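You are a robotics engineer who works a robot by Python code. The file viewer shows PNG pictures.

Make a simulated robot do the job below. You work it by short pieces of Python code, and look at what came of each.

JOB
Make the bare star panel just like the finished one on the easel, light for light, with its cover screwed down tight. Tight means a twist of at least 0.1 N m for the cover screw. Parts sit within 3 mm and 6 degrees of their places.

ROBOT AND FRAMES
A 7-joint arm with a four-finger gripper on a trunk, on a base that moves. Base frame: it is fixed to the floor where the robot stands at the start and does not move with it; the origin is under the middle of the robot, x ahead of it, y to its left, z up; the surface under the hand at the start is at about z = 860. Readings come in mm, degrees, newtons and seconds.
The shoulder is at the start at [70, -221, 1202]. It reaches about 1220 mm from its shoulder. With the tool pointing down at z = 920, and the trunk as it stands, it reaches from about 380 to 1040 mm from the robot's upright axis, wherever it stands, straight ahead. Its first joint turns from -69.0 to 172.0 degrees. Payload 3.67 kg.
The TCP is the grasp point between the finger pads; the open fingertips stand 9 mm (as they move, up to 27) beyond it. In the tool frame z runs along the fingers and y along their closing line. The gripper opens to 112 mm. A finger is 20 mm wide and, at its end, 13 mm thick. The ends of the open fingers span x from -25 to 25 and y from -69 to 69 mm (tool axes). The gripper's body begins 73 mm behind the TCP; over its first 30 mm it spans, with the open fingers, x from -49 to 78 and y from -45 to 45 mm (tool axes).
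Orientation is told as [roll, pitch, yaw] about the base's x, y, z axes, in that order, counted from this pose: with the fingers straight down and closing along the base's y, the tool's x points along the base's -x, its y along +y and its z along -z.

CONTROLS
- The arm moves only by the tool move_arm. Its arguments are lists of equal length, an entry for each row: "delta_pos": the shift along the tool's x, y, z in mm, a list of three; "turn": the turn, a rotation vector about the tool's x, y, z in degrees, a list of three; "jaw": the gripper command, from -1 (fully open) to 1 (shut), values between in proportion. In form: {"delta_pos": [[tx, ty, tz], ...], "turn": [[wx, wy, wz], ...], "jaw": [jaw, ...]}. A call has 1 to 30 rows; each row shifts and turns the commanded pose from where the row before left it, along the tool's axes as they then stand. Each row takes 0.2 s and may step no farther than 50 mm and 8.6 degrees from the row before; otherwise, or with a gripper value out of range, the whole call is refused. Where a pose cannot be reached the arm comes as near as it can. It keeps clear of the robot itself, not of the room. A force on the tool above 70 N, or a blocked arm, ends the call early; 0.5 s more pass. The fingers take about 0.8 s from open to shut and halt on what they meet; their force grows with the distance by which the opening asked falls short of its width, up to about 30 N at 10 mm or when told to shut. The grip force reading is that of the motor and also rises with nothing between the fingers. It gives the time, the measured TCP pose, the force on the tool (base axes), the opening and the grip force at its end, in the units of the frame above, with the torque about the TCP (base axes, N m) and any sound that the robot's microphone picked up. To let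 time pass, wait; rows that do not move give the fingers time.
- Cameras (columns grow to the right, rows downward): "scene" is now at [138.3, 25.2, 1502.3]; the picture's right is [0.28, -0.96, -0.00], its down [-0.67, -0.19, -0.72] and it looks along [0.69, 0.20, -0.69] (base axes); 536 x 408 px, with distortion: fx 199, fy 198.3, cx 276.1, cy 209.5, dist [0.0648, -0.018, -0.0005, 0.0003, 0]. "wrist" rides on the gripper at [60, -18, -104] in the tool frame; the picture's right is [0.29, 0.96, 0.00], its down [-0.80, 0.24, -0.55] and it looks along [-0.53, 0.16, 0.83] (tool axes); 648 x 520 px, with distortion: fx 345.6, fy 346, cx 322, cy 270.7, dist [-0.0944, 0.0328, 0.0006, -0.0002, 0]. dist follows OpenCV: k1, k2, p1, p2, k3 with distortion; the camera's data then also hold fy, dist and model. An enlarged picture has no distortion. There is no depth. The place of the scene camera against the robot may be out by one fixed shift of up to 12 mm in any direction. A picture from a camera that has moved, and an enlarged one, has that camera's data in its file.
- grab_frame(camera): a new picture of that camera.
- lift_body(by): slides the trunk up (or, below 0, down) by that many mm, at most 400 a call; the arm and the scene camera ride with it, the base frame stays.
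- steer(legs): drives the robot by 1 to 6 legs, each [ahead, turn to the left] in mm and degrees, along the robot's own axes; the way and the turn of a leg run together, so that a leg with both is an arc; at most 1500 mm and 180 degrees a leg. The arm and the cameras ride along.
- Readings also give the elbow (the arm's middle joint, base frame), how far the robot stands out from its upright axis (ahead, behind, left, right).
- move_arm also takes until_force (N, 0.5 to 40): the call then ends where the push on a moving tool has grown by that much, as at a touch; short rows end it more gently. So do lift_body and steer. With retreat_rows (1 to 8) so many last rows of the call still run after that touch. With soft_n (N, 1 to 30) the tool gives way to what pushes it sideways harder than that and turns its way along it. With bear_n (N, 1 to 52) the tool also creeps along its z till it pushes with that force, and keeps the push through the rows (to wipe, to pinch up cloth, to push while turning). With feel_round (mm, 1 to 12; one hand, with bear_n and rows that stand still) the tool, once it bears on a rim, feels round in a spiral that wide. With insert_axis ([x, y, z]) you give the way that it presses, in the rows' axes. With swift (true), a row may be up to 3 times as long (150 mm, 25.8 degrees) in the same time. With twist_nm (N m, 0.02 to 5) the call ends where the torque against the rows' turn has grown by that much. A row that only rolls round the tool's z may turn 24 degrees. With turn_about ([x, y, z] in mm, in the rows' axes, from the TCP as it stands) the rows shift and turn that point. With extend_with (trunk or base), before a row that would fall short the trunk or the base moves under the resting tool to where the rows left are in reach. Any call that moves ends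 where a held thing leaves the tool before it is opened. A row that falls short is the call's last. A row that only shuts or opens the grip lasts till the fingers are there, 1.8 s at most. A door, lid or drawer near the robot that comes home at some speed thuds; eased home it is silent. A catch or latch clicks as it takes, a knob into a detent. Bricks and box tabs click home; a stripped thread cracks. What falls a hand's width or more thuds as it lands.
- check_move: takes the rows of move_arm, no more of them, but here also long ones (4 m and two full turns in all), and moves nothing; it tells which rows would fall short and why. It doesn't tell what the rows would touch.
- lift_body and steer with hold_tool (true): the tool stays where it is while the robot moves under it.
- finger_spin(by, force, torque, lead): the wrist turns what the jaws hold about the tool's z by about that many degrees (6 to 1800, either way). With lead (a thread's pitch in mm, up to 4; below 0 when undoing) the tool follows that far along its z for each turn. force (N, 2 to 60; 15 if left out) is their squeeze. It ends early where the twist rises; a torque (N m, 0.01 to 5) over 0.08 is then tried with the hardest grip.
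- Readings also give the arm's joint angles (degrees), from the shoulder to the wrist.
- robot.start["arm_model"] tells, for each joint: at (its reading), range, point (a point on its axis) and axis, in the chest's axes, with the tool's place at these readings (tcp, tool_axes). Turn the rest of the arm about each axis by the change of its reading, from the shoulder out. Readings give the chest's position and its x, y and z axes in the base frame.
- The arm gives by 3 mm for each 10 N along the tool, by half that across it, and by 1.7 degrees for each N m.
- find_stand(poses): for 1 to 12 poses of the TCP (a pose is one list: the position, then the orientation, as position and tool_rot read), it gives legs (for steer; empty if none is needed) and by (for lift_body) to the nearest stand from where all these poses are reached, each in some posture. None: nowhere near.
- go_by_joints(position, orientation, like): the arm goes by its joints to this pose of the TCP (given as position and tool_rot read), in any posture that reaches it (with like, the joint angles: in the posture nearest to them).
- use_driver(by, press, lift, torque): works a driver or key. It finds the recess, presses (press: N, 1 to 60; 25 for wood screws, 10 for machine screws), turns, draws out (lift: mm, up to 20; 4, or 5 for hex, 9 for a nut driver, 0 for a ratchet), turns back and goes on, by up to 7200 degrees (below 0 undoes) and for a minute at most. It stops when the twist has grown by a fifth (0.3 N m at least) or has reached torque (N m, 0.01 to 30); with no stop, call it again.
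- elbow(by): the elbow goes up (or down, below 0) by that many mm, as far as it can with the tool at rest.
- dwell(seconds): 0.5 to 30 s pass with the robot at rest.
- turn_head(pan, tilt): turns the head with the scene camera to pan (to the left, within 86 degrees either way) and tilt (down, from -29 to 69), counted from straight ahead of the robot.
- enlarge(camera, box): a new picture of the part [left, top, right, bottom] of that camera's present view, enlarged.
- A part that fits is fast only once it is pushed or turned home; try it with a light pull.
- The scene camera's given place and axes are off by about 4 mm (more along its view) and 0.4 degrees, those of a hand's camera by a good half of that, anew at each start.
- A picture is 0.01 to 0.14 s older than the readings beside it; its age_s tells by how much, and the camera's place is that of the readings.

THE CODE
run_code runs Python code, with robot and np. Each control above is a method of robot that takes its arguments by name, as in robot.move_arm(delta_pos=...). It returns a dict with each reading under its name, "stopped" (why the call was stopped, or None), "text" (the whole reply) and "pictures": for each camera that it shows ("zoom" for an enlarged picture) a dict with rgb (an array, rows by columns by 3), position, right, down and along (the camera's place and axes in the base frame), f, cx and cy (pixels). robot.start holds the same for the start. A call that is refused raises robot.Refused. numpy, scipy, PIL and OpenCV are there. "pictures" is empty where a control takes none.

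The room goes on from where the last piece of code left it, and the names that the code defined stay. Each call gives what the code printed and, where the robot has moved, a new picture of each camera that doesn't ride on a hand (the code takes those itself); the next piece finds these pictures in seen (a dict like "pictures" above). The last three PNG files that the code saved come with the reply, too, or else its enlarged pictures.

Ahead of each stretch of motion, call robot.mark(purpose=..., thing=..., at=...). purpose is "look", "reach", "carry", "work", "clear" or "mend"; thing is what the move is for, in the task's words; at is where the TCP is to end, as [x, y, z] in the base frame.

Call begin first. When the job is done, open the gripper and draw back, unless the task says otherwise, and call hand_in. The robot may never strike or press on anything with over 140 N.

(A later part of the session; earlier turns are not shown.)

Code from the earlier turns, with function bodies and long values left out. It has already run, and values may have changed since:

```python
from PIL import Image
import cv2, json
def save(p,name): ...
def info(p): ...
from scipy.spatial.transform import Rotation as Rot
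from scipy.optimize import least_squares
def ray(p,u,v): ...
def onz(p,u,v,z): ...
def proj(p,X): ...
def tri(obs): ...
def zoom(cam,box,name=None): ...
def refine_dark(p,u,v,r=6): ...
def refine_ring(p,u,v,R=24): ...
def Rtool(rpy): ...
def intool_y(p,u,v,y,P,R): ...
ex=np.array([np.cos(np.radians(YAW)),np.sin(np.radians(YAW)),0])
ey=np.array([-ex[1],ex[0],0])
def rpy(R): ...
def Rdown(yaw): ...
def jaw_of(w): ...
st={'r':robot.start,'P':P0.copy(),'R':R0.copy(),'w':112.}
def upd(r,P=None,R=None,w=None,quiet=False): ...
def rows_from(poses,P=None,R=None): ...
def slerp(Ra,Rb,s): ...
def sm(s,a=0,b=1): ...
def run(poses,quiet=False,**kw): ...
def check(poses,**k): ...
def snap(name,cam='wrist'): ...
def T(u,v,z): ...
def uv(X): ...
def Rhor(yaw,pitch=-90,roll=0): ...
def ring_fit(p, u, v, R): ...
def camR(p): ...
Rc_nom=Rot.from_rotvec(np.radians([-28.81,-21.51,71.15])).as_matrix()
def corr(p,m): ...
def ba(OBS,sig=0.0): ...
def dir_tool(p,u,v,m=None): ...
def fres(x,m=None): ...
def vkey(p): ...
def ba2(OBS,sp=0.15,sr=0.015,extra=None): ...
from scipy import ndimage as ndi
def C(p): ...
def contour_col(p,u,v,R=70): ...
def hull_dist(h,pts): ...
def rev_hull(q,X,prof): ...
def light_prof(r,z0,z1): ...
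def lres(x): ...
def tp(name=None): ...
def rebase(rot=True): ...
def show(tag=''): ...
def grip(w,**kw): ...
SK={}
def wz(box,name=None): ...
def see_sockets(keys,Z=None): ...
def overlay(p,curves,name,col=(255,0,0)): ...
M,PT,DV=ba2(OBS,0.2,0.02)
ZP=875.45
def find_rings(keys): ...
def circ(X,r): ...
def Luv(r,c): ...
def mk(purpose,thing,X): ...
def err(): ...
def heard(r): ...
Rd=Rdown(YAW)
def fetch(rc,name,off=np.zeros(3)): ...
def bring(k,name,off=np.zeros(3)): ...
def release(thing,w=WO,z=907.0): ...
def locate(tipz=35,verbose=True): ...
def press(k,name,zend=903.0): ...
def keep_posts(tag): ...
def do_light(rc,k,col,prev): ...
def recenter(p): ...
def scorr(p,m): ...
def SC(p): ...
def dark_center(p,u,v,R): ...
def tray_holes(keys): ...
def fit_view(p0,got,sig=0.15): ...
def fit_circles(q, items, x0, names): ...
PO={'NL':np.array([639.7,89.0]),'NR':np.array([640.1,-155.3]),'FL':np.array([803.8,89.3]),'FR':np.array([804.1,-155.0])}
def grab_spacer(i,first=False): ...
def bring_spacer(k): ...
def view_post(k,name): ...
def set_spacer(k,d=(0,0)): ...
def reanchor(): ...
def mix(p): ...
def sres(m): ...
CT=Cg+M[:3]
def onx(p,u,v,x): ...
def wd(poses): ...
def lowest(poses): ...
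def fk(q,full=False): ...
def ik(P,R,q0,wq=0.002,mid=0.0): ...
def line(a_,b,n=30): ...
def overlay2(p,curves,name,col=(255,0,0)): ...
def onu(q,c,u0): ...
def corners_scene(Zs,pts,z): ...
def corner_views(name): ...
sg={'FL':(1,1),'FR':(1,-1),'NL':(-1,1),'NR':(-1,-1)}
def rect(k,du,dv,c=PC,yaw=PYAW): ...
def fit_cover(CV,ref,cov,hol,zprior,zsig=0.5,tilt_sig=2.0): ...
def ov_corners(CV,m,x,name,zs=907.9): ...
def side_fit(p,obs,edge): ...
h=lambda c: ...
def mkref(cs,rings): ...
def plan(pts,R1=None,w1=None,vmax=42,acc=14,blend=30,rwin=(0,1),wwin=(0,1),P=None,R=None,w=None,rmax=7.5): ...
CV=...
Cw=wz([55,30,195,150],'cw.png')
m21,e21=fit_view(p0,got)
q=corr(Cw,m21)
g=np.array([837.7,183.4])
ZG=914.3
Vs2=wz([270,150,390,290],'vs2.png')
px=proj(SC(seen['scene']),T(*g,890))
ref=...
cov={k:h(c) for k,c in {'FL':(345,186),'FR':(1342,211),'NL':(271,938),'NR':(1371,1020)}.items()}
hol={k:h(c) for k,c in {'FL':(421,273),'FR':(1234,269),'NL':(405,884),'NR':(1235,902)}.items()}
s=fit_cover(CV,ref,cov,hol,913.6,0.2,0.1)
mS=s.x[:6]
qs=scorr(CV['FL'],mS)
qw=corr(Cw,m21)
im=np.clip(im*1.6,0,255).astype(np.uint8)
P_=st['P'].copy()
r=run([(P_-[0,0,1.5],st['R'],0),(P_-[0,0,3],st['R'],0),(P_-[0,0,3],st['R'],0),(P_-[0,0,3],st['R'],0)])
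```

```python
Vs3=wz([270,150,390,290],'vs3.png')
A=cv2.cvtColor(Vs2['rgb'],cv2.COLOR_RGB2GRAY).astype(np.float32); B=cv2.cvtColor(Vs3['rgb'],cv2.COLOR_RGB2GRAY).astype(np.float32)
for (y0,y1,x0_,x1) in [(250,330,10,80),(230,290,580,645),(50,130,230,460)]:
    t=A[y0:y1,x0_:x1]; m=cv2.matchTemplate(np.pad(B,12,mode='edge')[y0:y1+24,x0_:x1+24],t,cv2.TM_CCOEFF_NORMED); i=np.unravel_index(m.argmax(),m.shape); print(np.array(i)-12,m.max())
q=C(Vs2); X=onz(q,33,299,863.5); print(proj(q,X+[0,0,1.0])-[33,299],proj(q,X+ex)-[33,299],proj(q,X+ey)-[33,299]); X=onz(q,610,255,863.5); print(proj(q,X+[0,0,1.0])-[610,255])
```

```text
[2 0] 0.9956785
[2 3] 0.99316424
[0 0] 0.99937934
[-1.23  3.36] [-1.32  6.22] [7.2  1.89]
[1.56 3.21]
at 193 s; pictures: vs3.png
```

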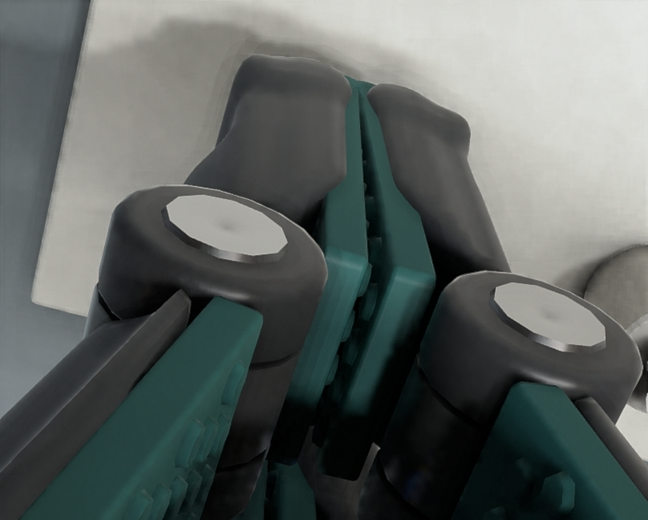

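```python
st['R']=Rtool([0.2,-0.24,18.42]); st['P']=st['P']+T(0,-0.3,-0.7)
HOLE={'FL':np.array([806.8,88.8])}
p0=uv(st['P']); g=HOLE['FL']
poses=plan([T(p0[0],p0[1],988),T(*g,988),T(*g,974)],Rd,0,vmax=30,acc=8,blend=14); print(check(poses))
mk('carry','cover screw',T(*PO['FL'],942)); r=run(poses); show()
tp('w22')
px=proj(SC(seen['scene']),T(*g,925)); G5=zoom('scene',[px[0]-12,px[1]-11,px[0]+13,px[1]+8],'g5.png')
px=proj(SC(seen['scene']),T(820,150,900)); G6=zoom('scene',[px[0]-30,px[1]-25,px[0]+30,px[1]+20],'g6.png')
```

```text
every row is in reach
t 195.7 pos [737.3, 338.8, 975.1] rot [0.0, 0.0, 18.4] F [0.8, 0.6, -0.9] T [-0.01, 0.02, -0.03] w 0.0 g 22.3 stop None | cmd [737.52 338.93 974.  ]
 true [805.6   88.96 975.15] rpy [ 0.02  0.05 18.56] cmd [806.8  88.8 974. ]
at 196 s; pictures: scene, w22.png, g5.png, g6.png
```

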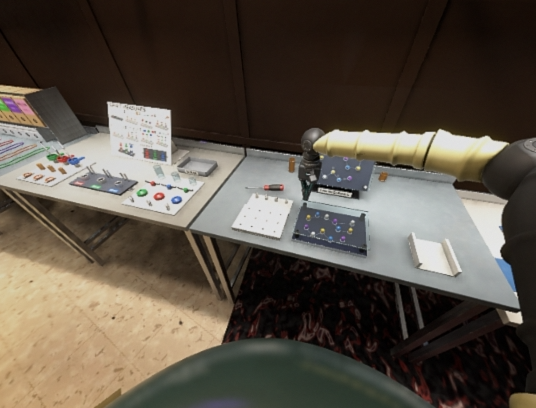

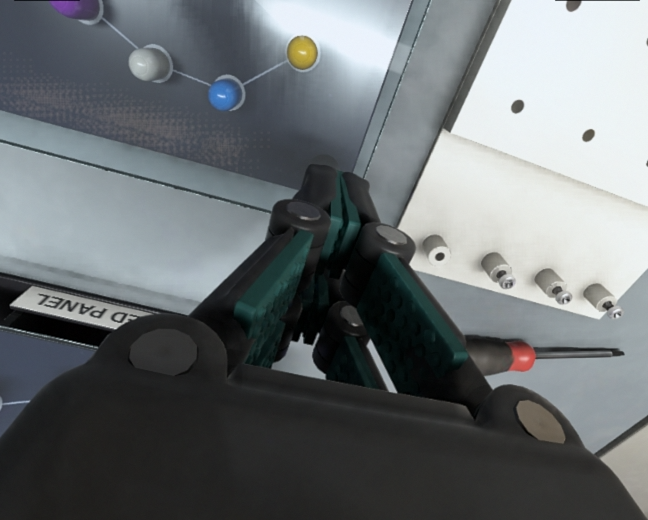

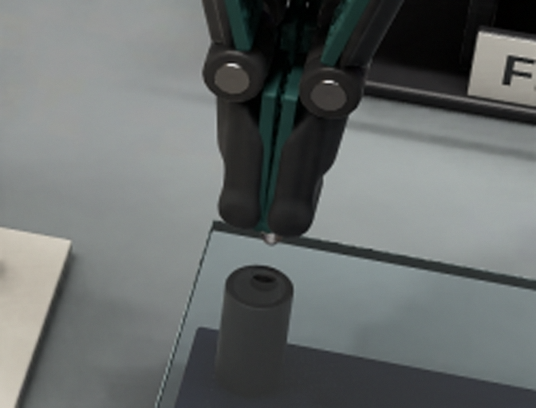

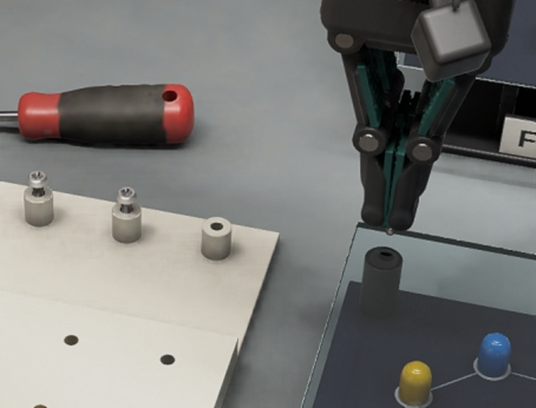

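```python
def cover_edge_pts(p,q,A_,B_,n=9,half=14):
    # brightest thin line near the predicted cover edge
    g=p['rgb'].astype(np.float32).mean(2); out=[]
    for X in np.linspace(A_,B_,n):
        c=proj(q,X); d=proj(q,X+(B_-A_)*0.01)-c; d/=np.linalg.norm(d); nn=np.array([-d[1],d[0]])
        t=np.arange(-half,half,0.25); 
        pr=np.mean([ndi.map_coordinates(g,[c[1]+t*nn[1]+s_*d[1],c[0]+t*nn[0]+s_*d[0]],order=1) for s_ in (-4,-2,0,2,4)],0)
        k=np.argmax(pr-ndi.uniform_filter1d(pr,25)); out.append(c+t[k]*nn)
    return out
p0,got=tray_holes([(2,3),(2,2),(1,3)]); m22,e22=fit_view(p0,got)
Wk=wz([170,20,450,240],'wk.png'); q=corr(Wk,m22)
cs=[proj(q,circ(T(*SK[k],ZP),9.15)) for k in ('A1','A2')]+[proj(q,line((824.9,0,913.6),(824.9,106.8,913.6))),proj(q,line((740,106.9,913.6),(824.9,106.8,913.6))),proj(q,line((740,107.1,ZP),(822.2,107.2,ZP)))]
overlay2(Wk,cs,'o.png')
qs=scorr(G5,mS); hc=uv(onz(qs,264,277.5,911.6)); print('hole',hc)
for u_ in (hc[0]-1,hc[0],hc[0]+1): print('tip',onu(qs,(270,239),u_))
print('hand',uv(st['P']+e22))
Image.fromarray(G5['rgb'][190:320,190:350]).resize((960,780),Image.BICUBIC).save('g5.png')
```

```text
n 2 read-chain [-1.23  0.17  1.15] seen-chain [0.02 0.62 0.85] rms 0.65
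hole [807.   89.  911.6]
tip [806.    88.66 926.65]
tip [807.    88.75 925.8 ]
tip [808.    88.84 924.94]
hand [806.82  89.42 974.85]
at 196 s; pictures: wk.png, o.png, g5.png
```

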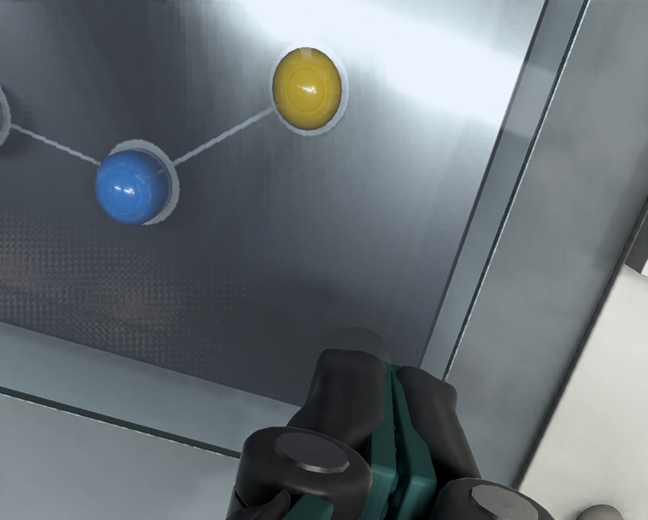

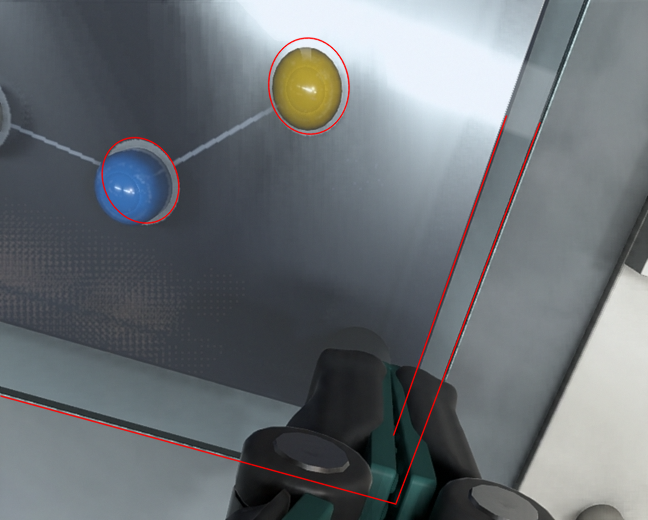

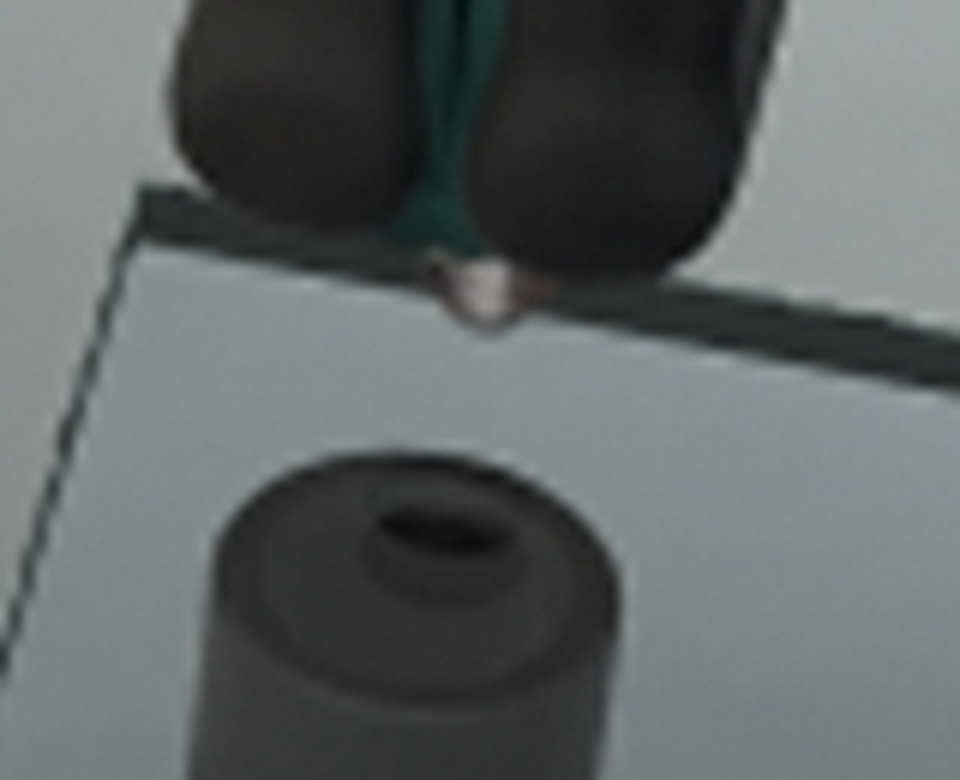

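```python
st['P']=st['P']+e22
PO={k:rect(k,82,122) for k in sg}; print(PO)
g=np.array([806.8,89.4]); t=PO['FL']+[0,0.3]
poses=[(T(*g,z),Rd,0) for z in (971,967,963,958,953,949.5)]+[(T(t[0]+1,t[1],948),Rd,0),(T(t[0]-1.0,t[1],947.5),Rd,0),(T(t[0]-0.6,t[1],946.5),Rd,0),(T(*t,945),Rd,0),(T(*t,943.2),Rd,0),(T(*t,941.5),Rd,0)]
mk('carry','cover screw',T(*t,941.5)); r=run(poses,until_force=4); show()
Wk=wz([100,20,450,290],'wk.png'); q=mix(dict(Wk,chain=st['P']))
cs=[proj(q,line((822.2,0,913.6),(822.2,107.2,913.6))),proj(q,line((740,107.1,913.6),(822.2,107.2,913.6))),proj(q,line((740,107.1,ZP),(822.2,107.2,ZP))),proj(q,line((822.2,-20,ZP),(822.2,107.2,ZP)))]
overlay2(Wk,cs,'o.png')
```

```text
{'FL': array([803.99,  89.14]), 'FR': array([ 804.41, -154.86]), 'NL': array([639.99,  88.86]), 'NR': array([ 640.41, -155.14])}
t 198.5 pos [734.9, 337.5, 943.2] rot [-0.1, 0.0, 18.4] F [-0.4, 0.2, 0.2] T [0.04, -0.02, 0.0] w 0.0 g 22.8 stop None | cmd [734.65 338.65 941.5 ]
 true [804.96  89.3  941.36] rpy [ 0.01  0.14 18.65] cmd [803.99  89.44 941.5 ]
at 198 s; pictures: scene, wk.png, o.png
```

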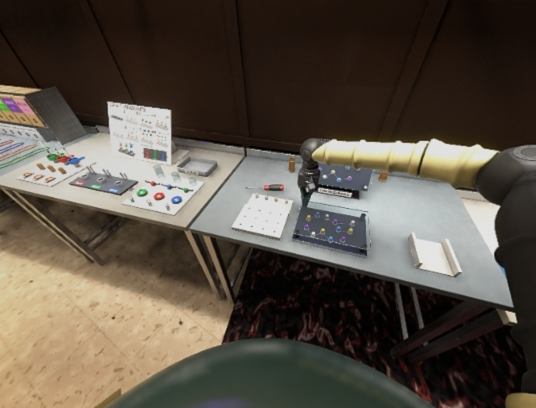

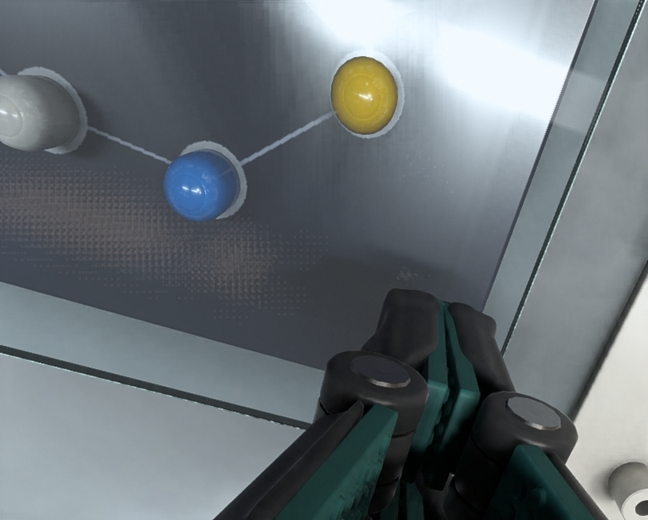

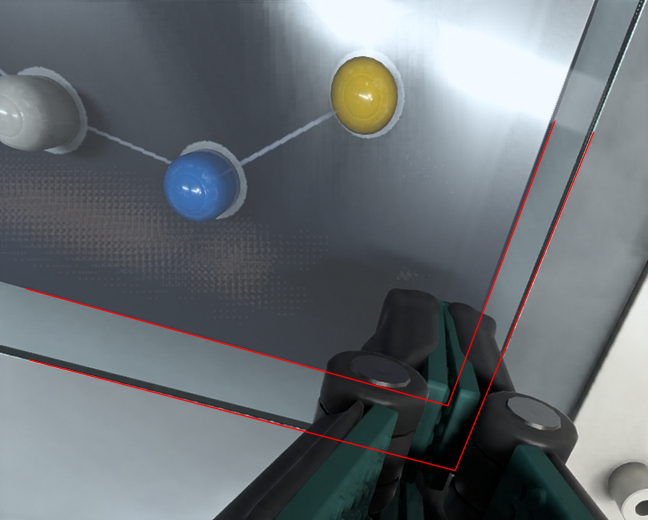

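```python
P_=st['P'].copy()
r=run([(P_-[0,0,d],Rd,0) for d in (0.7,1.4,2.1,2.8,3.5)],until_force=2.5); show(); print(r['text'])
px=proj(SC(seen['scene']),T(*PO['FL'],910)); G5=zoom('scene',[px[0]-12,px[1]-11,px[0]+13,px[1]+8],'g5.png')
```

```text
t 199.4 pos [735.0, 337.6, 945.0] rot [0.0, 0.0, 18.4] F [0.2, -0.1, -0.4] T [0.03, 0.01, -0.01] w 0.0 g 23.1 stop stopped in row 2: the force on the tool changed by as much as was asked; the commanded pose now lies on the row's line, as far along as the tool got | cmd [735.  337.6 945. ]
time_s: 199.4
position: [735.0, 337.6, 945.0]
tool_rot: [0.0, 0.0, 18.4]
wrist_force: [0.2, -0.1, -0.4]
torque: [0.03, 0.01, -0.01]
gripper_width: 0.0
grasp_force: 23.1
joint angles: [98.4, 14.7, 72.5, 82.8, 100.3, 76.0, -114.6]
elbow: [649.9, -123.1, 1273.9]
joints allow a turn about the tool's z of: [310.0, -50.0]
trunk travel left (down, up): [-657.0, 183.0]
robot x, y, heading: [2.1, -1.9, 18.2]
stands out: [862.0, 280.0, 300.0, 409.0]
chest position: [-0.4, -0.2, 1212.8]
chest axes: [[0.95, 0.3123, -0.0002], [-0.3123, 0.95, 0.0002], [0.0002, -0.0002, 1.0]]
head pan, tilt: [16.1, 43.9]
stopped in row 2: the force on the tool changed by as much as was asked; the commanded pose now lies on the row's line, as far along as the tool got
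 true [804.82  87.68 944.32] rpy [ 0.    0.08 18.54] cmd [803.99  88.34 945.  ]
time_s: 199.4
position: [735.0, 337.6, 945.0]
tool_rot: [0.0, 0.0, 18.4]
wrist_force: [0.2, -0.1, -0.4]
torque: [0.03, 0.01, -0.01]
gripper_width: 0.0
grasp_force: 23.1
joint angles: [98.4, 14.7, 72.5, 82.8, 100.3, 76.0, -114.6]
elbow: [649.9, -123.1, 1273.9]
joints allow a turn about the tool's z of: [310.0, -50.0]
trunk travel left (down, up): [-657.0, 183.0]
robot x, y, heading: [2.1, -1.9, 18.2]
stands out: [862.0, 280.0, 300.0, 409.0]
chest position: [-0.4, -0.2, 1212.8]
chest axes: [[0.95, 0.3123, -0.0002], [-0.3123, 0.95, 0.0002], [0.0002, -0.0002, 1.0]]
head pan, tilt: [16.1, 43.9]
stopped in row 2: the force on the tool changed by as much as was asked; the commanded pose now lies on the row's line, as far along as the tool got
at 199 s; pictures: scene, g5.png
```

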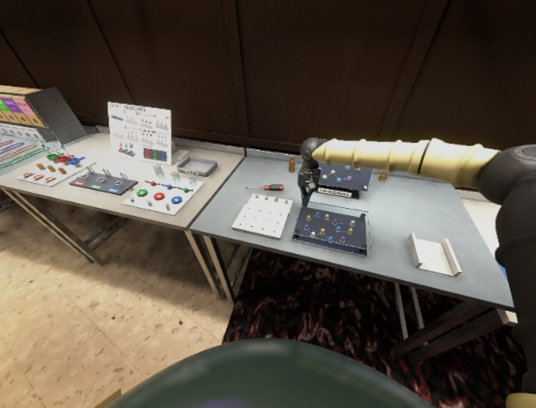

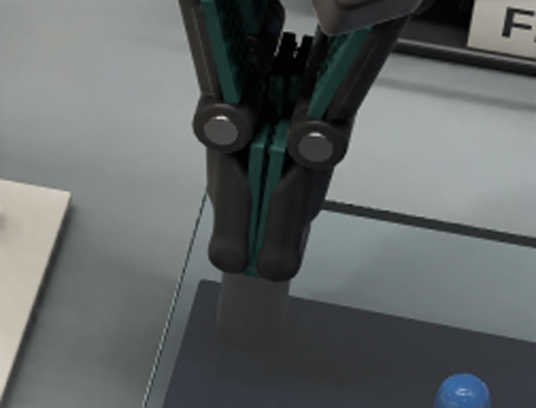

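```python
st['P']=T(804.2,89.0,944.0); st['R']=Rd.copy()
mk('work','cover screw',st['P']); r=grip(15); show(); print(heard(r))
Vs=wz([270,150,390,290],'vs.png'); Vs['chain']=st['P'].copy()
Wk2=wz([100,20,450,290],'wk.png')
px=proj(SC(seen['scene']),T(*PO['FL'],910)); G5=zoom('scene',[px[0]-12,px[1]-11,px[0]+13,px[1]+8],'g5.png')
```

```text
t 200.0 pos [735.4, 337.6, 944.5] rot [0.0, 0.0, 18.4] F [-0.9, 0.4, 0.6] T [0.01, 0.01, 0.02] w 14.6 g 0.1 stop None | cmd [734.99 338.29 944.  ]
 true [803.39  89.48 943.99] rpy [-0.01  0.2  18.6 ] cmd [804.2  89.  944. ]
[]
at 200 s; pictures: scene, vs.png, wk.png, g5.png
```

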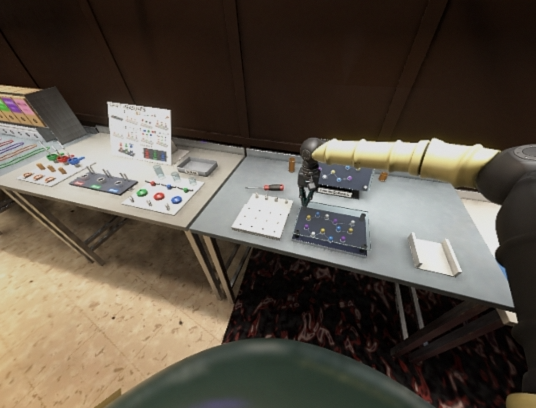

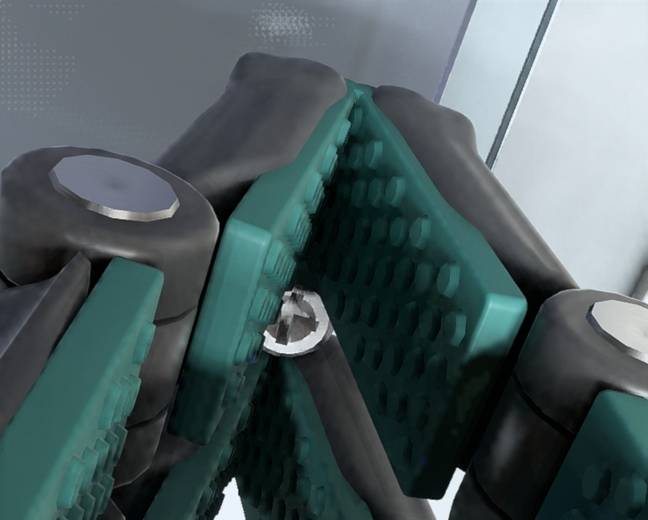

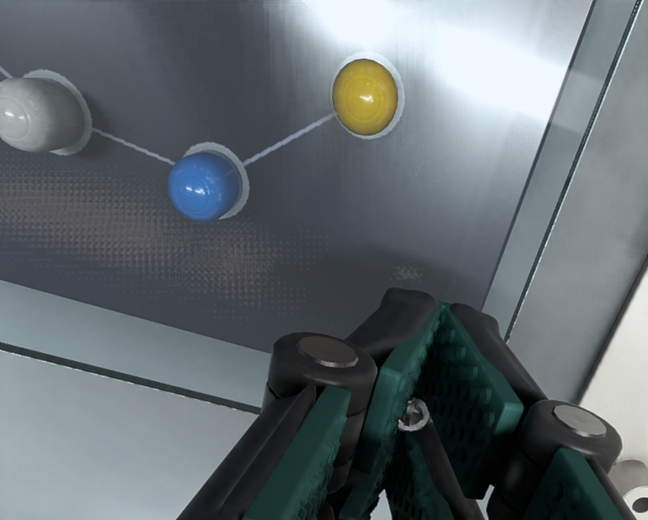

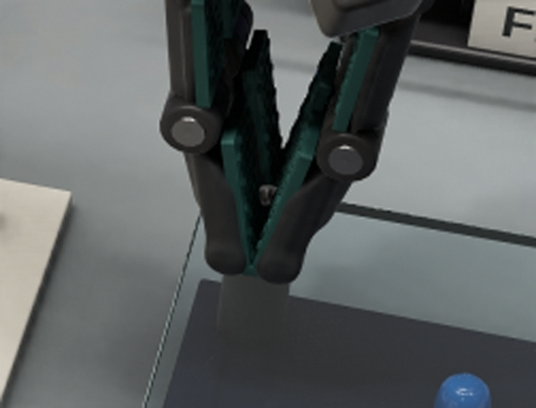

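```python
Vt=wz([305,215,345,250],'vt.png')
print('now',onx(Vs,297,323,0),'at pick (open)',onx(Vs,286,305,0))
def light_center(p,k,q):
    X=T(*SK[k],890); c=proj(q,X); cc=contour_col(p,int(c[0]),int(c[1]))[::2]; return cc
def fit_lights(p,keys,edges=(),chain=None,verbose=True):
    q0=C(p); cs={k:light_center(p,k,q0) for k in keys}
    def tcp(m):
        q=corr(p,m); Rt=camR(q)@(Rot.from_rotvec(np.radians(M[3:])).as_matrix()@Rc_nom).T; return q['position']-Rt@CT+Rt@[0,0,27]+[0,0,27]
    def res(dv):
        q=corr(p,M+dv); out=[]
        for k,c in cs.items(): out+=list((hull_dist(rev_hull(q,T(*SK[k],0),light_prof(6.9,ZP,ZP+21.3)),c)+0.5)/2.5)
        for c,ax,val,z in edges: out.append((uv(onz(q,*c,z))[ax]-val)/0.25)
        return np.array(out+list(dv[:3]/1.0)+list(dv[3:]/0.06))
    s=least_squares(res,np.zeros(6),loss='soft_l1')
    if verbose: print('read',uv(tcp(M)),'seen',uv(tcp(M+s.x)),'rms',np.sqrt(np.mean(s.fun**2)).round(2))
    return M+s.x,tcp(M+s.x)
fit_lights(Wk,['A1','A2'],[((590,8),1,107.1,ZP),((490,295),1,107.15,ZP),((5,283),0,822.3,ZP),((318,368),0,822.2,ZP)])
fit_lights(Wk2,['A1','A2'],[((588,8),1,107.1,ZP),((489,293),1,107.15,ZP),((5,281),0,822.3,ZP),((268,352),0,822.2,ZP)])
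```

```text
now [ 0.    0.88 16.77] at pick (open) [ 0.   -0.39 20.37]
read [804.9   89.3  941.36] seen [804.04  89.8  940.02] rms 0.74
read [803.29  89.48 943.99] seen [803.72  89.63 942.35] rms 0.74
at 200 s; pictures: vt.png
```

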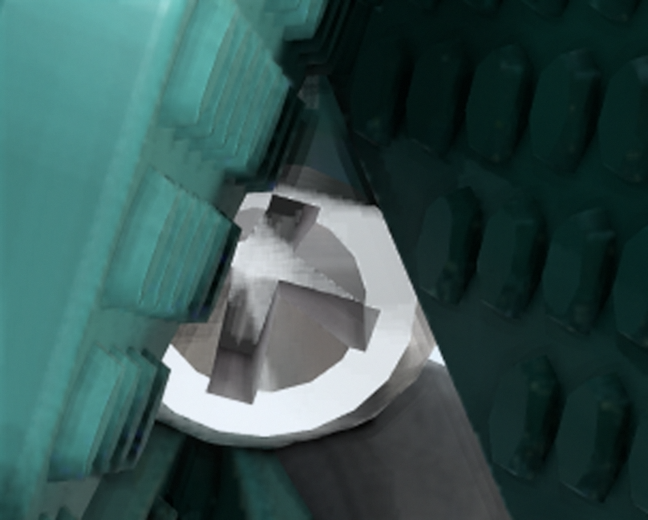

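```python
mk('mend','cover screw',st['P']-[0,0,1])
r=run([(st['P']-[0,0,0.7],Rd,21),(st['P']-[0,0,1.2],Rd,28),(st['P']-[0,0,1.2],Rd,28)]); show(); print(heard(r))
Vs=wz([270,150,390,290],'vs.png'); Vs['chain']=st['P'].copy()
px=proj(SC(seen['scene']),T(*PO['FL'],910)); G5=zoom('scene',[px[0]-12,px[1]-11,px[0]+13,px[1]+8],'g5.png')
```

```text
t 200.8 pos [735.3, 337.5, 942.6] rot [0.0, 0.1, 18.4] F [-0.2, -0.5, -1.4] T [-0.03, -0.02, 0.01] w 28.0 g 0.1 stop None | cmd [734.99 338.29 942.8 ]
 true [803.41  88.75 941.71] rpy [ 0.07  0.2  18.59] cmd [804.2  89.  942.8]
[]
at 201 s; pictures: scene, vs.png, g5.png
```

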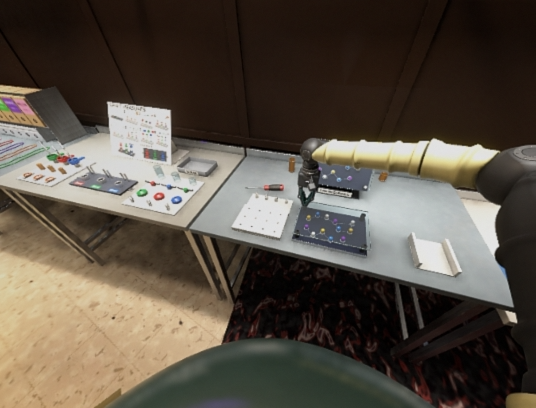

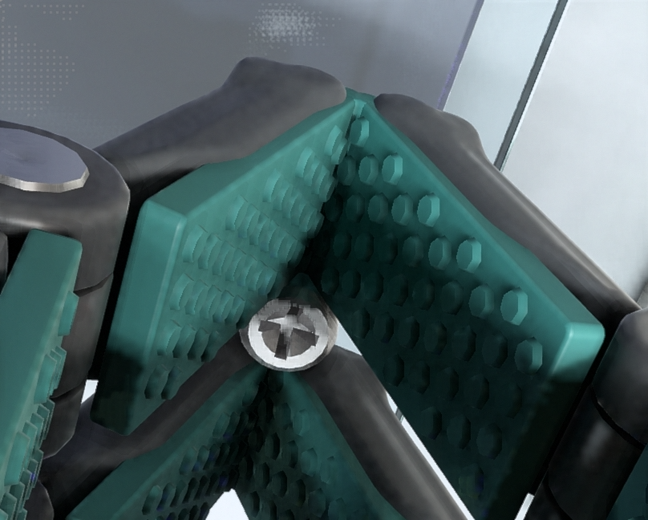

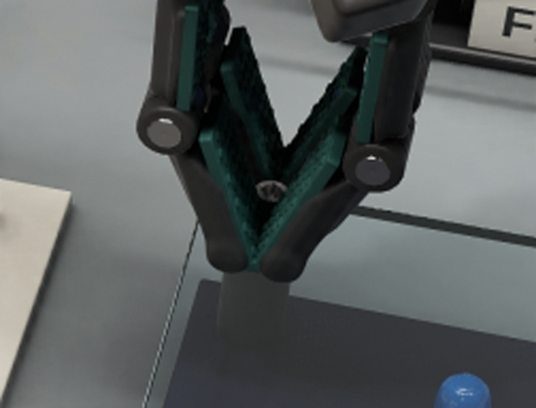

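```python
r=robot.dwell(seconds=1.0); print(r['text'])
Vs=wz([270,150,390,290],'vs.png'); Vt=wz([300,212,350,256],'vt.png'); tp('w23')
```

```text
time_s: 201.8
position: [735.2, 337.5, 942.8]
tool_rot: [0.0, 0.1, 18.4]
wrist_force: [-0.2, 0.3, -1.0]
mean force: [0.11, 0.13, -0.2]
torque: [-0.04, 0.02, -0.01]
gripper_width: 28.0
grasp_force: 0.0
joint angles: [98.3, 14.7, 72.4, 82.8, 100.3, 75.9, -114.6]
elbow: [650.3, -124.9, 1271.1]
trunk travel left (down, up): [-657.0, 183.0]
robot x, y, heading: [2.1, -1.9, 18.2]
stands out: [862.0, 280.0, 300.0, 409.0]
chest position: [-0.3, -0.2, 1212.7]
chest axes: [[0.95, 0.3123, -0.0002], [-0.3123, 0.95, 0.0002], [0.0003, -0.0001, 1.0]]
head pan, tilt: [16.1, 43.9]
at 202 s; pictures: scene, vs.png, vt.png, w23.png
```

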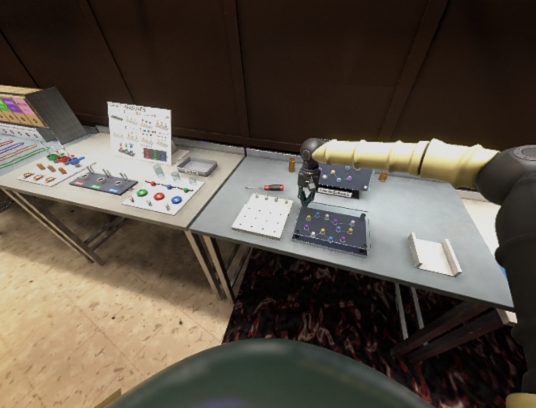

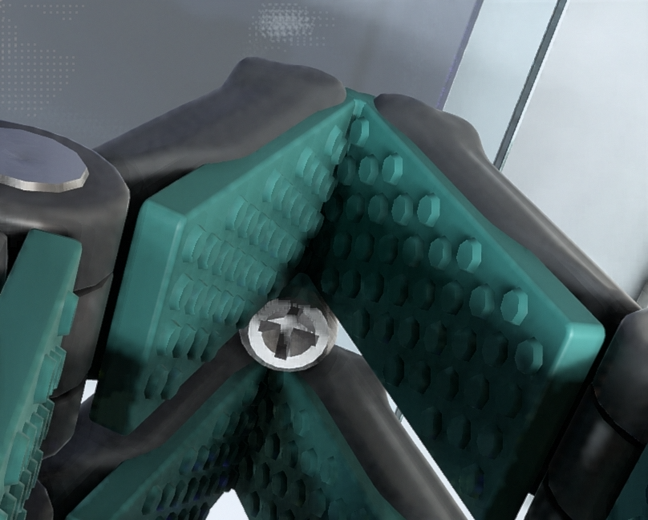

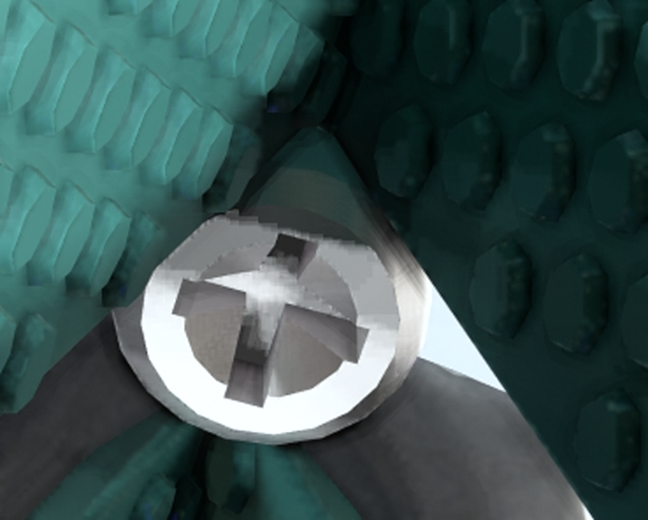

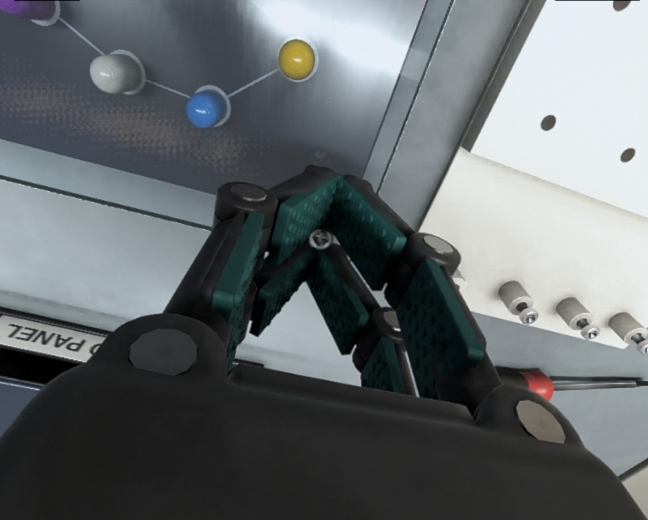

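```python
print('closed pad corner',onx(Vs2,360,80,25),'back',onx(Vs2,248,56,25),onx(Vs2,462,118,25))
print('now pad corner',onx(Vs,355,95,25),'back',onx(Vs,245,59,25),onx(Vs,470,125,25),'pad rear',onx(Vs,185,220,25),onx(Vs,570,325,25))
for x_ in (0,-0.7): print('head top',onx(Vs,289,334,x_))
d1=dir_tool(Vt,143,310); d2=dir_tool(Vt,399,330); print('range to head from its size',8.8/np.linalg.norm(d1-d2),CT+(d1+d2)/2*8.8/np.linalg.norm(d1-d2))
```

```text
closed pad corner [25.    0.25 25.56] back [ 25.   -11.88  22.18] [25.   11.41 23.04]
now pad corner [25.   -0.55 19.92] back [ 25.   -12.16  20.88] [25.   12.11 21.46] pad rear [ 25.   -15.29 -21.45] [ 25.    14.93 -21.13]
head top [ 0.   -0.03 13.75]
head top [-0.7   0.18 15.11]
range to head from its size 140.00013802223907 [-1.21  0.27 16.35]
at 202 s; pictures: none, as the robot has not moved
```

```python
def tips_stuck():
    p=robot.grab_frame(camera='wrist')['pictures']['wrist']; f=p['rgb'][195:215,325:345].astype(float).reshape(-1,3)
    return float(np.mean((f[:,1]>f[:,0]*1.35)&(f[:,1]>f[:,2]*0.98)))
print(tips_stuck())
for w_ in (40,52):
    r=run([(st['P'],Rd,w_)]); s_=tips_stuck(); print(w_,s_,heard(r))
    if s_<0.2: break
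tp('w24'); Vs=wz([270,150,390,290],'vs.png'); Vs['chain']=st['P'].copy()
px=proj(SC(seen['scene']),T(*PO['FL'],910)); G5=zoom('scene',[px[0]-12,px[1]-11,px[0]+13,px[1]+8],'g5.png')
```

```text
0.9775
t 202.4 pos [734.6, 339.4, 943.1] rot [-0.1, 0.0, 18.4] F [-0.9, 1.7, 0.6] T [0.05, 0.03, 0.0] w 41.1 g 0.0 stop None | cmd [734.99 338.29 942.8 ]
40 0.0 []
at 203 s; pictures: scene, w24.png, vs.png, g5.png
```

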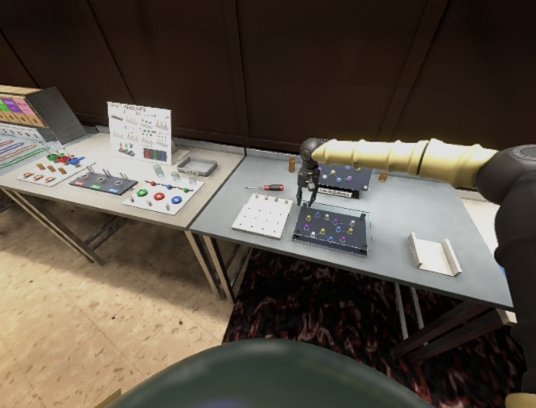

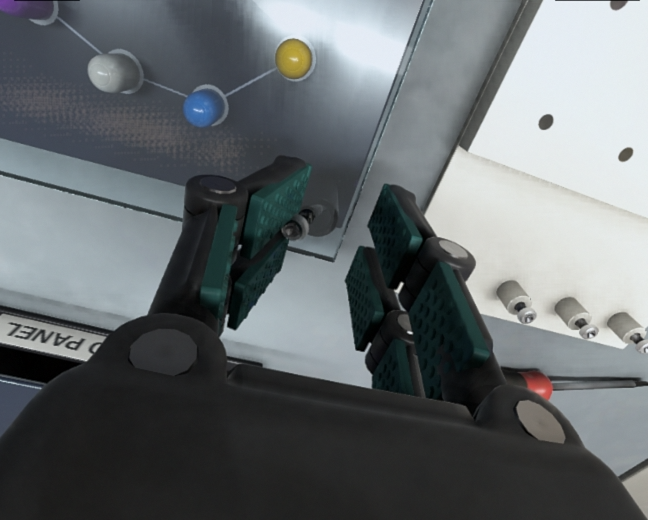

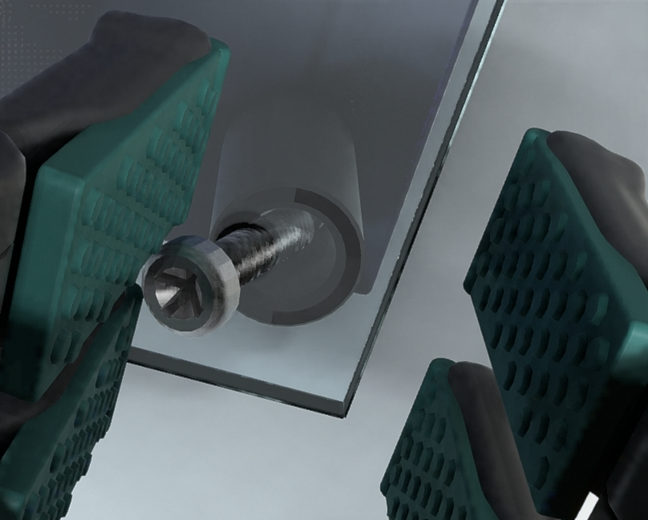

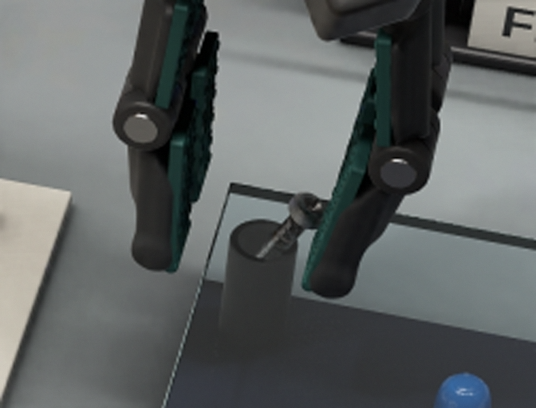

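```python
Vt=wz([275,195,335,250],'vt.png')
Wk=wz([100,20,450,290],'wk.png')
CV=corner_views('o.png'); Image.open('o.png').resize((1608,1224),Image.BICUBIC).point(lambda v:min(255,int(v*1.4))).save('o.png')
```

```text
at 203 s; pictures: vt.png, wk.png, o.png
```

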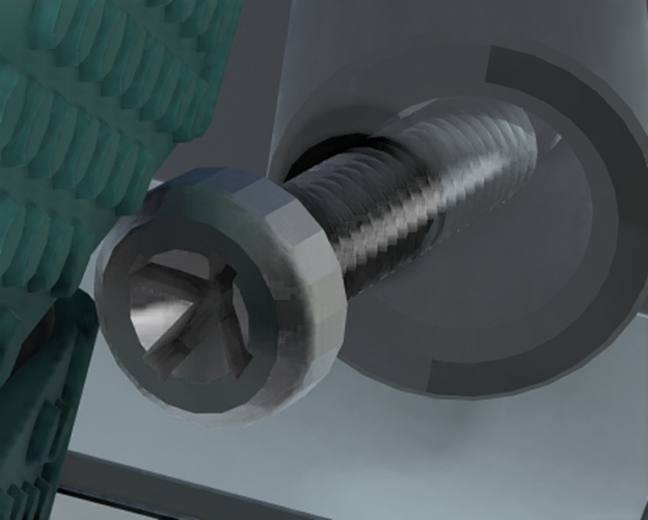

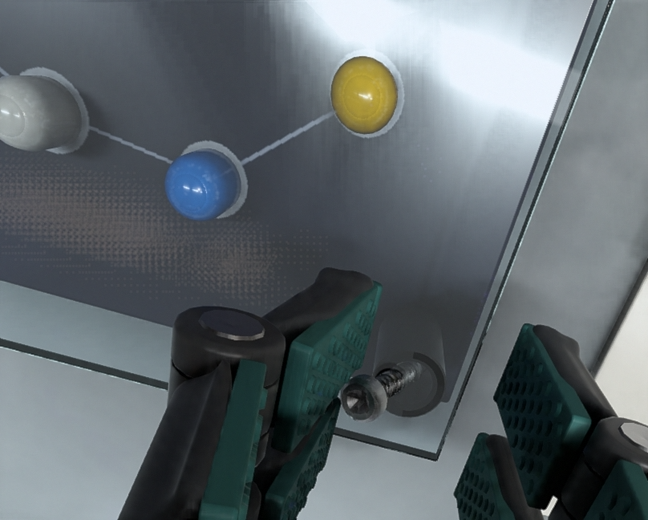

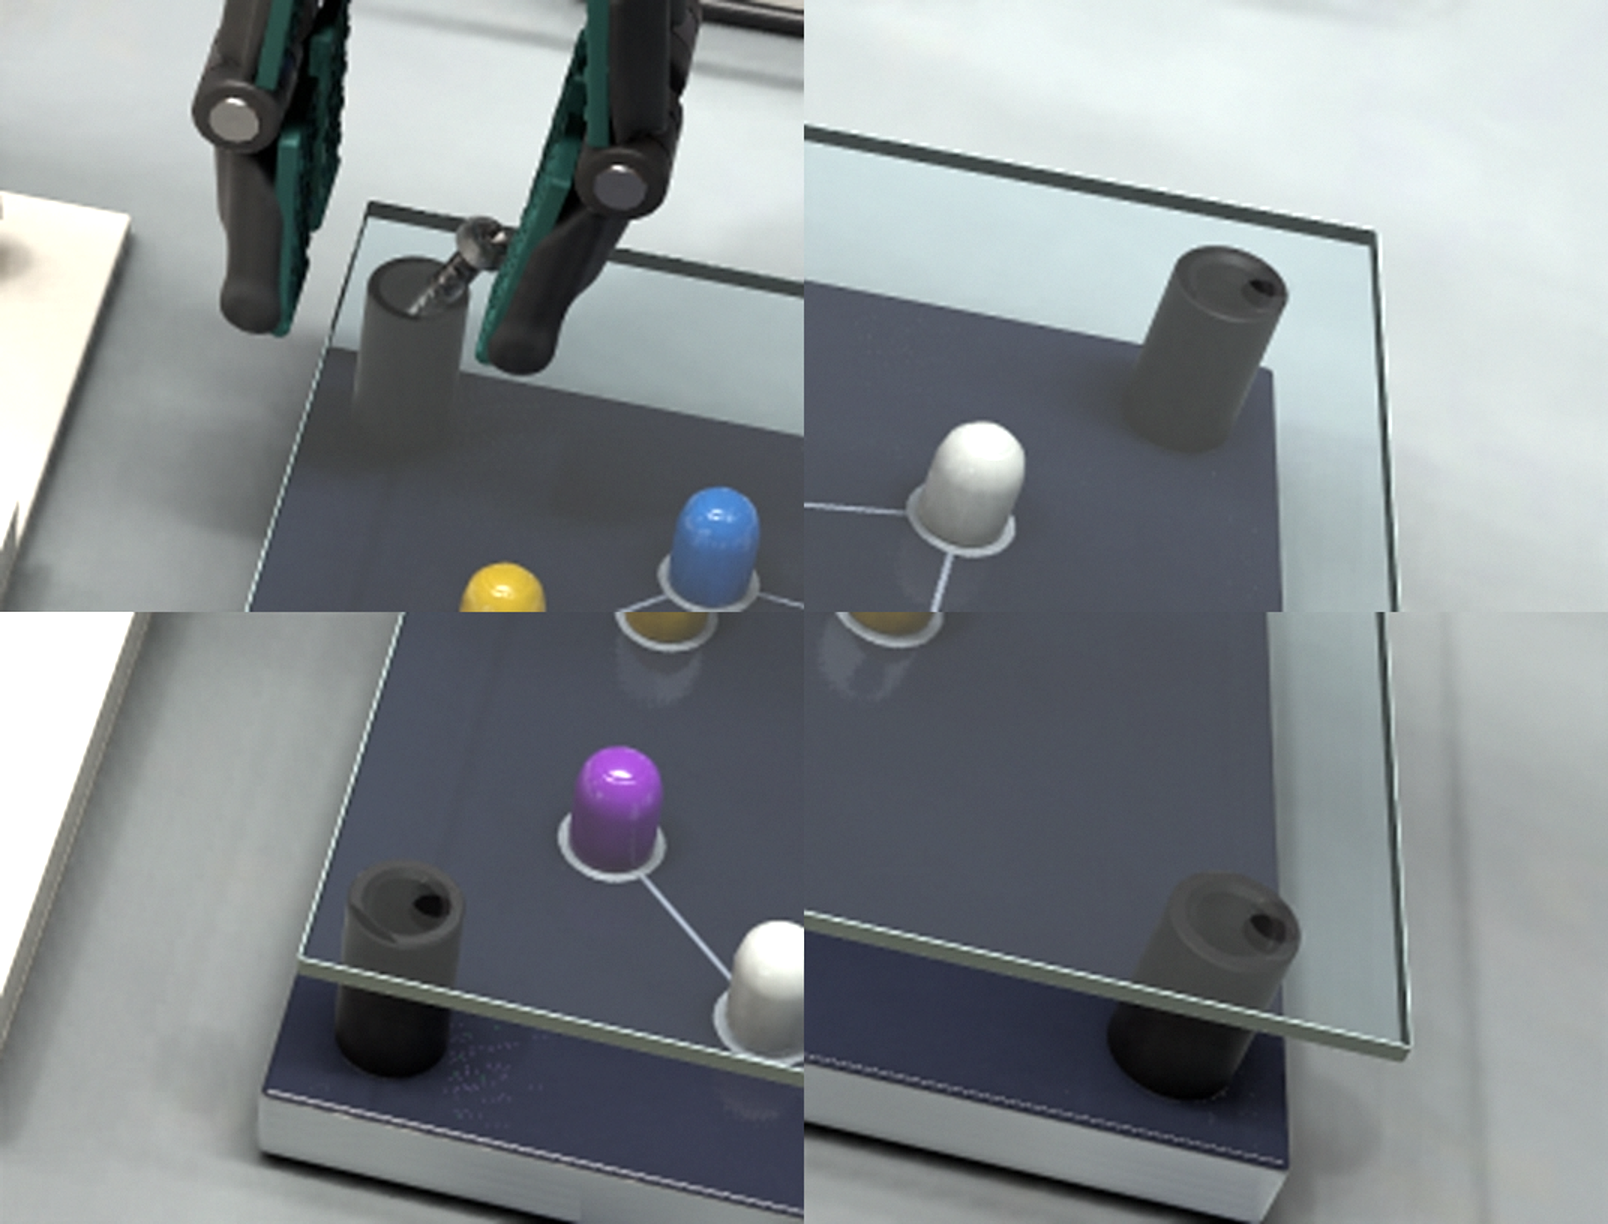

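```python
ref=mkref({'FR':(1274,369),'NL':(262,1092),'NR':(1291,1167)},{('FL','A2'):(709,583),('FR','A7'):(961,519),('NL','B1'):(611,844)})
cov={k:h(c) for k,c in {'FL':(367,201),'FR':(1377,231),'NL':(298,958),'NR':(1412,1046)}.items()}
hol={k:h(c) for k,c in {'FR':(1263,289),'NL':(430,905),'NR':(1268,927)}.items()}
s=fit_cover(CV,ref,cov,hol,913.5,0.1,0.03); mS=s.x[:6]
mW,tc=fit_lights(Wk,['A1','A2'],[((590,8),1,107.1,ZP),((490,295),1,107.15,ZP),((5,283),0,822.3,ZP),((165,327),0,822.2,ZP)])
qw=corr(Vs,mW); print('cover corner',uv(onz(qw,344,417,913.5)),'panel corner',uv(onz(qw,371,295,ZP)))
X,e=tri([(corr(Vt,mW),190,315),(scorr(CV['FL'],mS),*h((491,238)))]); print('head top',uv(X),e)
X,e=tri([(corr(Vt,mW),505,150),(scorr(CV['FL'],mS),*h((418,306)))]); print('shank low',uv(X),e)
print('right pad tip',onx(Vs,226,45,25),'left pad tip',onx(Vs,528,130,25),'right pad rear',onx(Vs,78,195,25))
```

```text
cam [-3.68  6.26  0.2   0.3  -0.4  -0.28] cover near-mid/top [620.39 -37.43 913.53] roll,pitch,yaw [-0.   -0.01 -0.07] max res 3.8
FL hole-post [-1.45 -4.79  1.66]
FR hole-post [-2.17 -4.79  1.67]
NL hole-post [-1.45 -4.31  1.63]
NR hole-post [-2.17 -4.31  1.64]
read [803.64  89.2  941.77] seen [804.09  89.89 940.74] rms 0.59
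cover corner [820.28 101.9  913.5 ] panel corner [820.73 107.55 875.45]
head top [803.82  77.51 925.01] [0.06, 0.06]
shank low [799.16  89.24 909.7 ] [0.66, 0.66]
right pad tip [ 25.   -14.26  23.65] left pad tip [25.   19.35 25.87] right pad rear [ 25.   -23.03 -22.24]
at 203 s; pictures: none, as the robot has not moved
```

```python
st['P']=T(804.1,89.6,941.6); st['R']=Rtool([-0.02,0.1,18.5])
tgt=T(802.5,84.3,941.8); P_=st['P'].copy()
mk('mend','cover screw',tgt)
r=run([(P_+(tgt-P_)*f,Rd,w_) for f,w_ in ((0.3,33),(0.55,25),(0.8,17),(1,9),(1,0))]); show()
px=proj(SC(seen['scene']),T(*PO['FL'],910)); G5=zoom('scene',[px[0]-12,px[1]-11,px[0]+13,px[1]+8],'g5.png')
Wk=wz([100,20,450,290],'wk.png')
```

```text
t 204.1 pos [735.1, 332.3, 944.6] rot [-0.2, 0.1, 18.3] F [-1.5, 0.6, 1.6] T [0.03, 0.04, 0.01] w 0.0 g 22.7 stop None | cmd [734.86 333.3  941.8 ]
 true [801.28  83.4  943.81] rpy [-0.18  0.03 18.55] cmd [802.5  84.3 941.8]
at 204 s; pictures: scene, g5.png, wk.png
```

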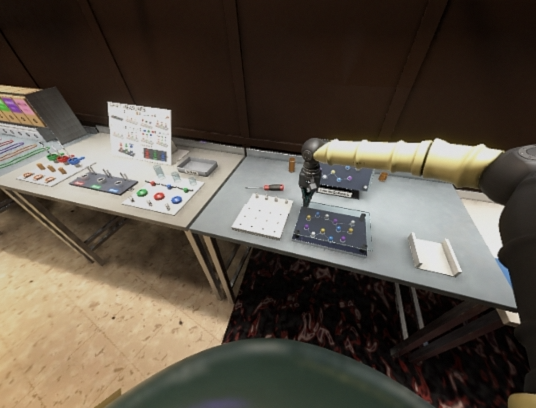

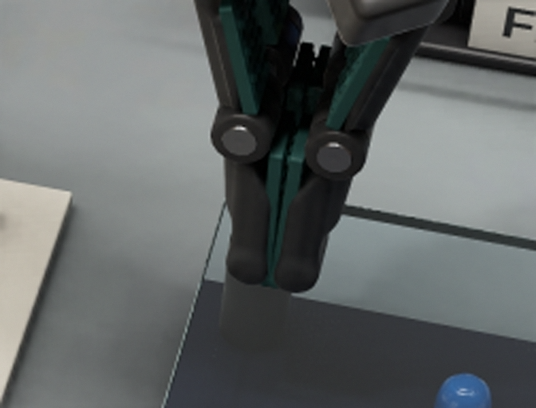

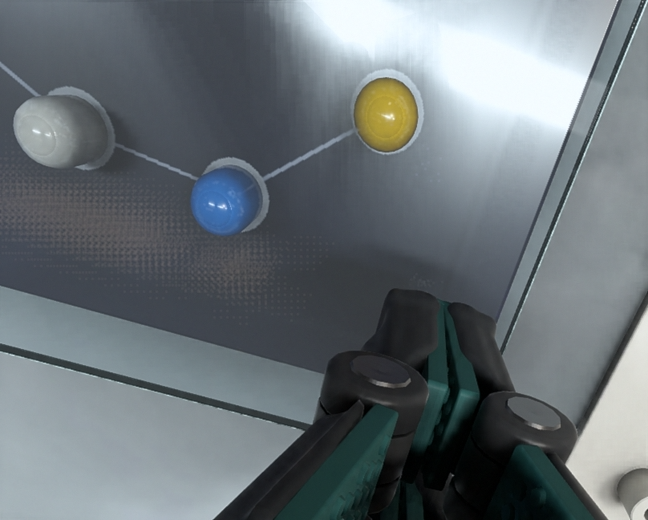

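```python
def edge_px(p,q,A_,B_,half=16,n=3,kind='step'):
    g=p['rgb'].astype(np.float32).mean(2); out=[]
    for X in np.linspace(A_,B_,n):
        c=proj(q,X); d=proj(q,X+(B_-A_)*0.01)-c; d/=np.linalg.norm(d); nn=np.array([-d[1],d[0]]); t=np.arange(-half,half,0.25)
        pr=np.mean([ndi.map_coordinates(g,[c[1]+t*nn[1]+s_*d[1],c[0]+t*nn[0]+s_*d[0]],order=1) for s_ in range(-6,7,2)],0)
        out.append((c,nn,t,pr))
    return out
mW,tc=fit_lights(Wk,['A1','A2'],[((613,8),1,107.1,ZP),((500,310),1,107.15,ZP),((5,288),0,822.3,ZP),((318,371),0,822.2,ZP)])
qw=corr(Wk,mW)
print('cover left edge',uv(onz(qw,646,8,913.5)),uv(onz(qw,507,345,913.5)),'far edge',uv(onz(qw,3,351,913.5)),uv(onz(qw,300,429,913.5)))
```

```text
read [801.26  83.32 943.81] seen [801.72  84.23 942.69] rms 0.7
cover left edge [717.27 102.68 913.5 ] [783.46 102.59 913.5 ] far edge [820.07 -11.97 913.5 ] [820.27  60.01 913.5 ]
at 204 s; pictures: none, as the robot has not moved
```

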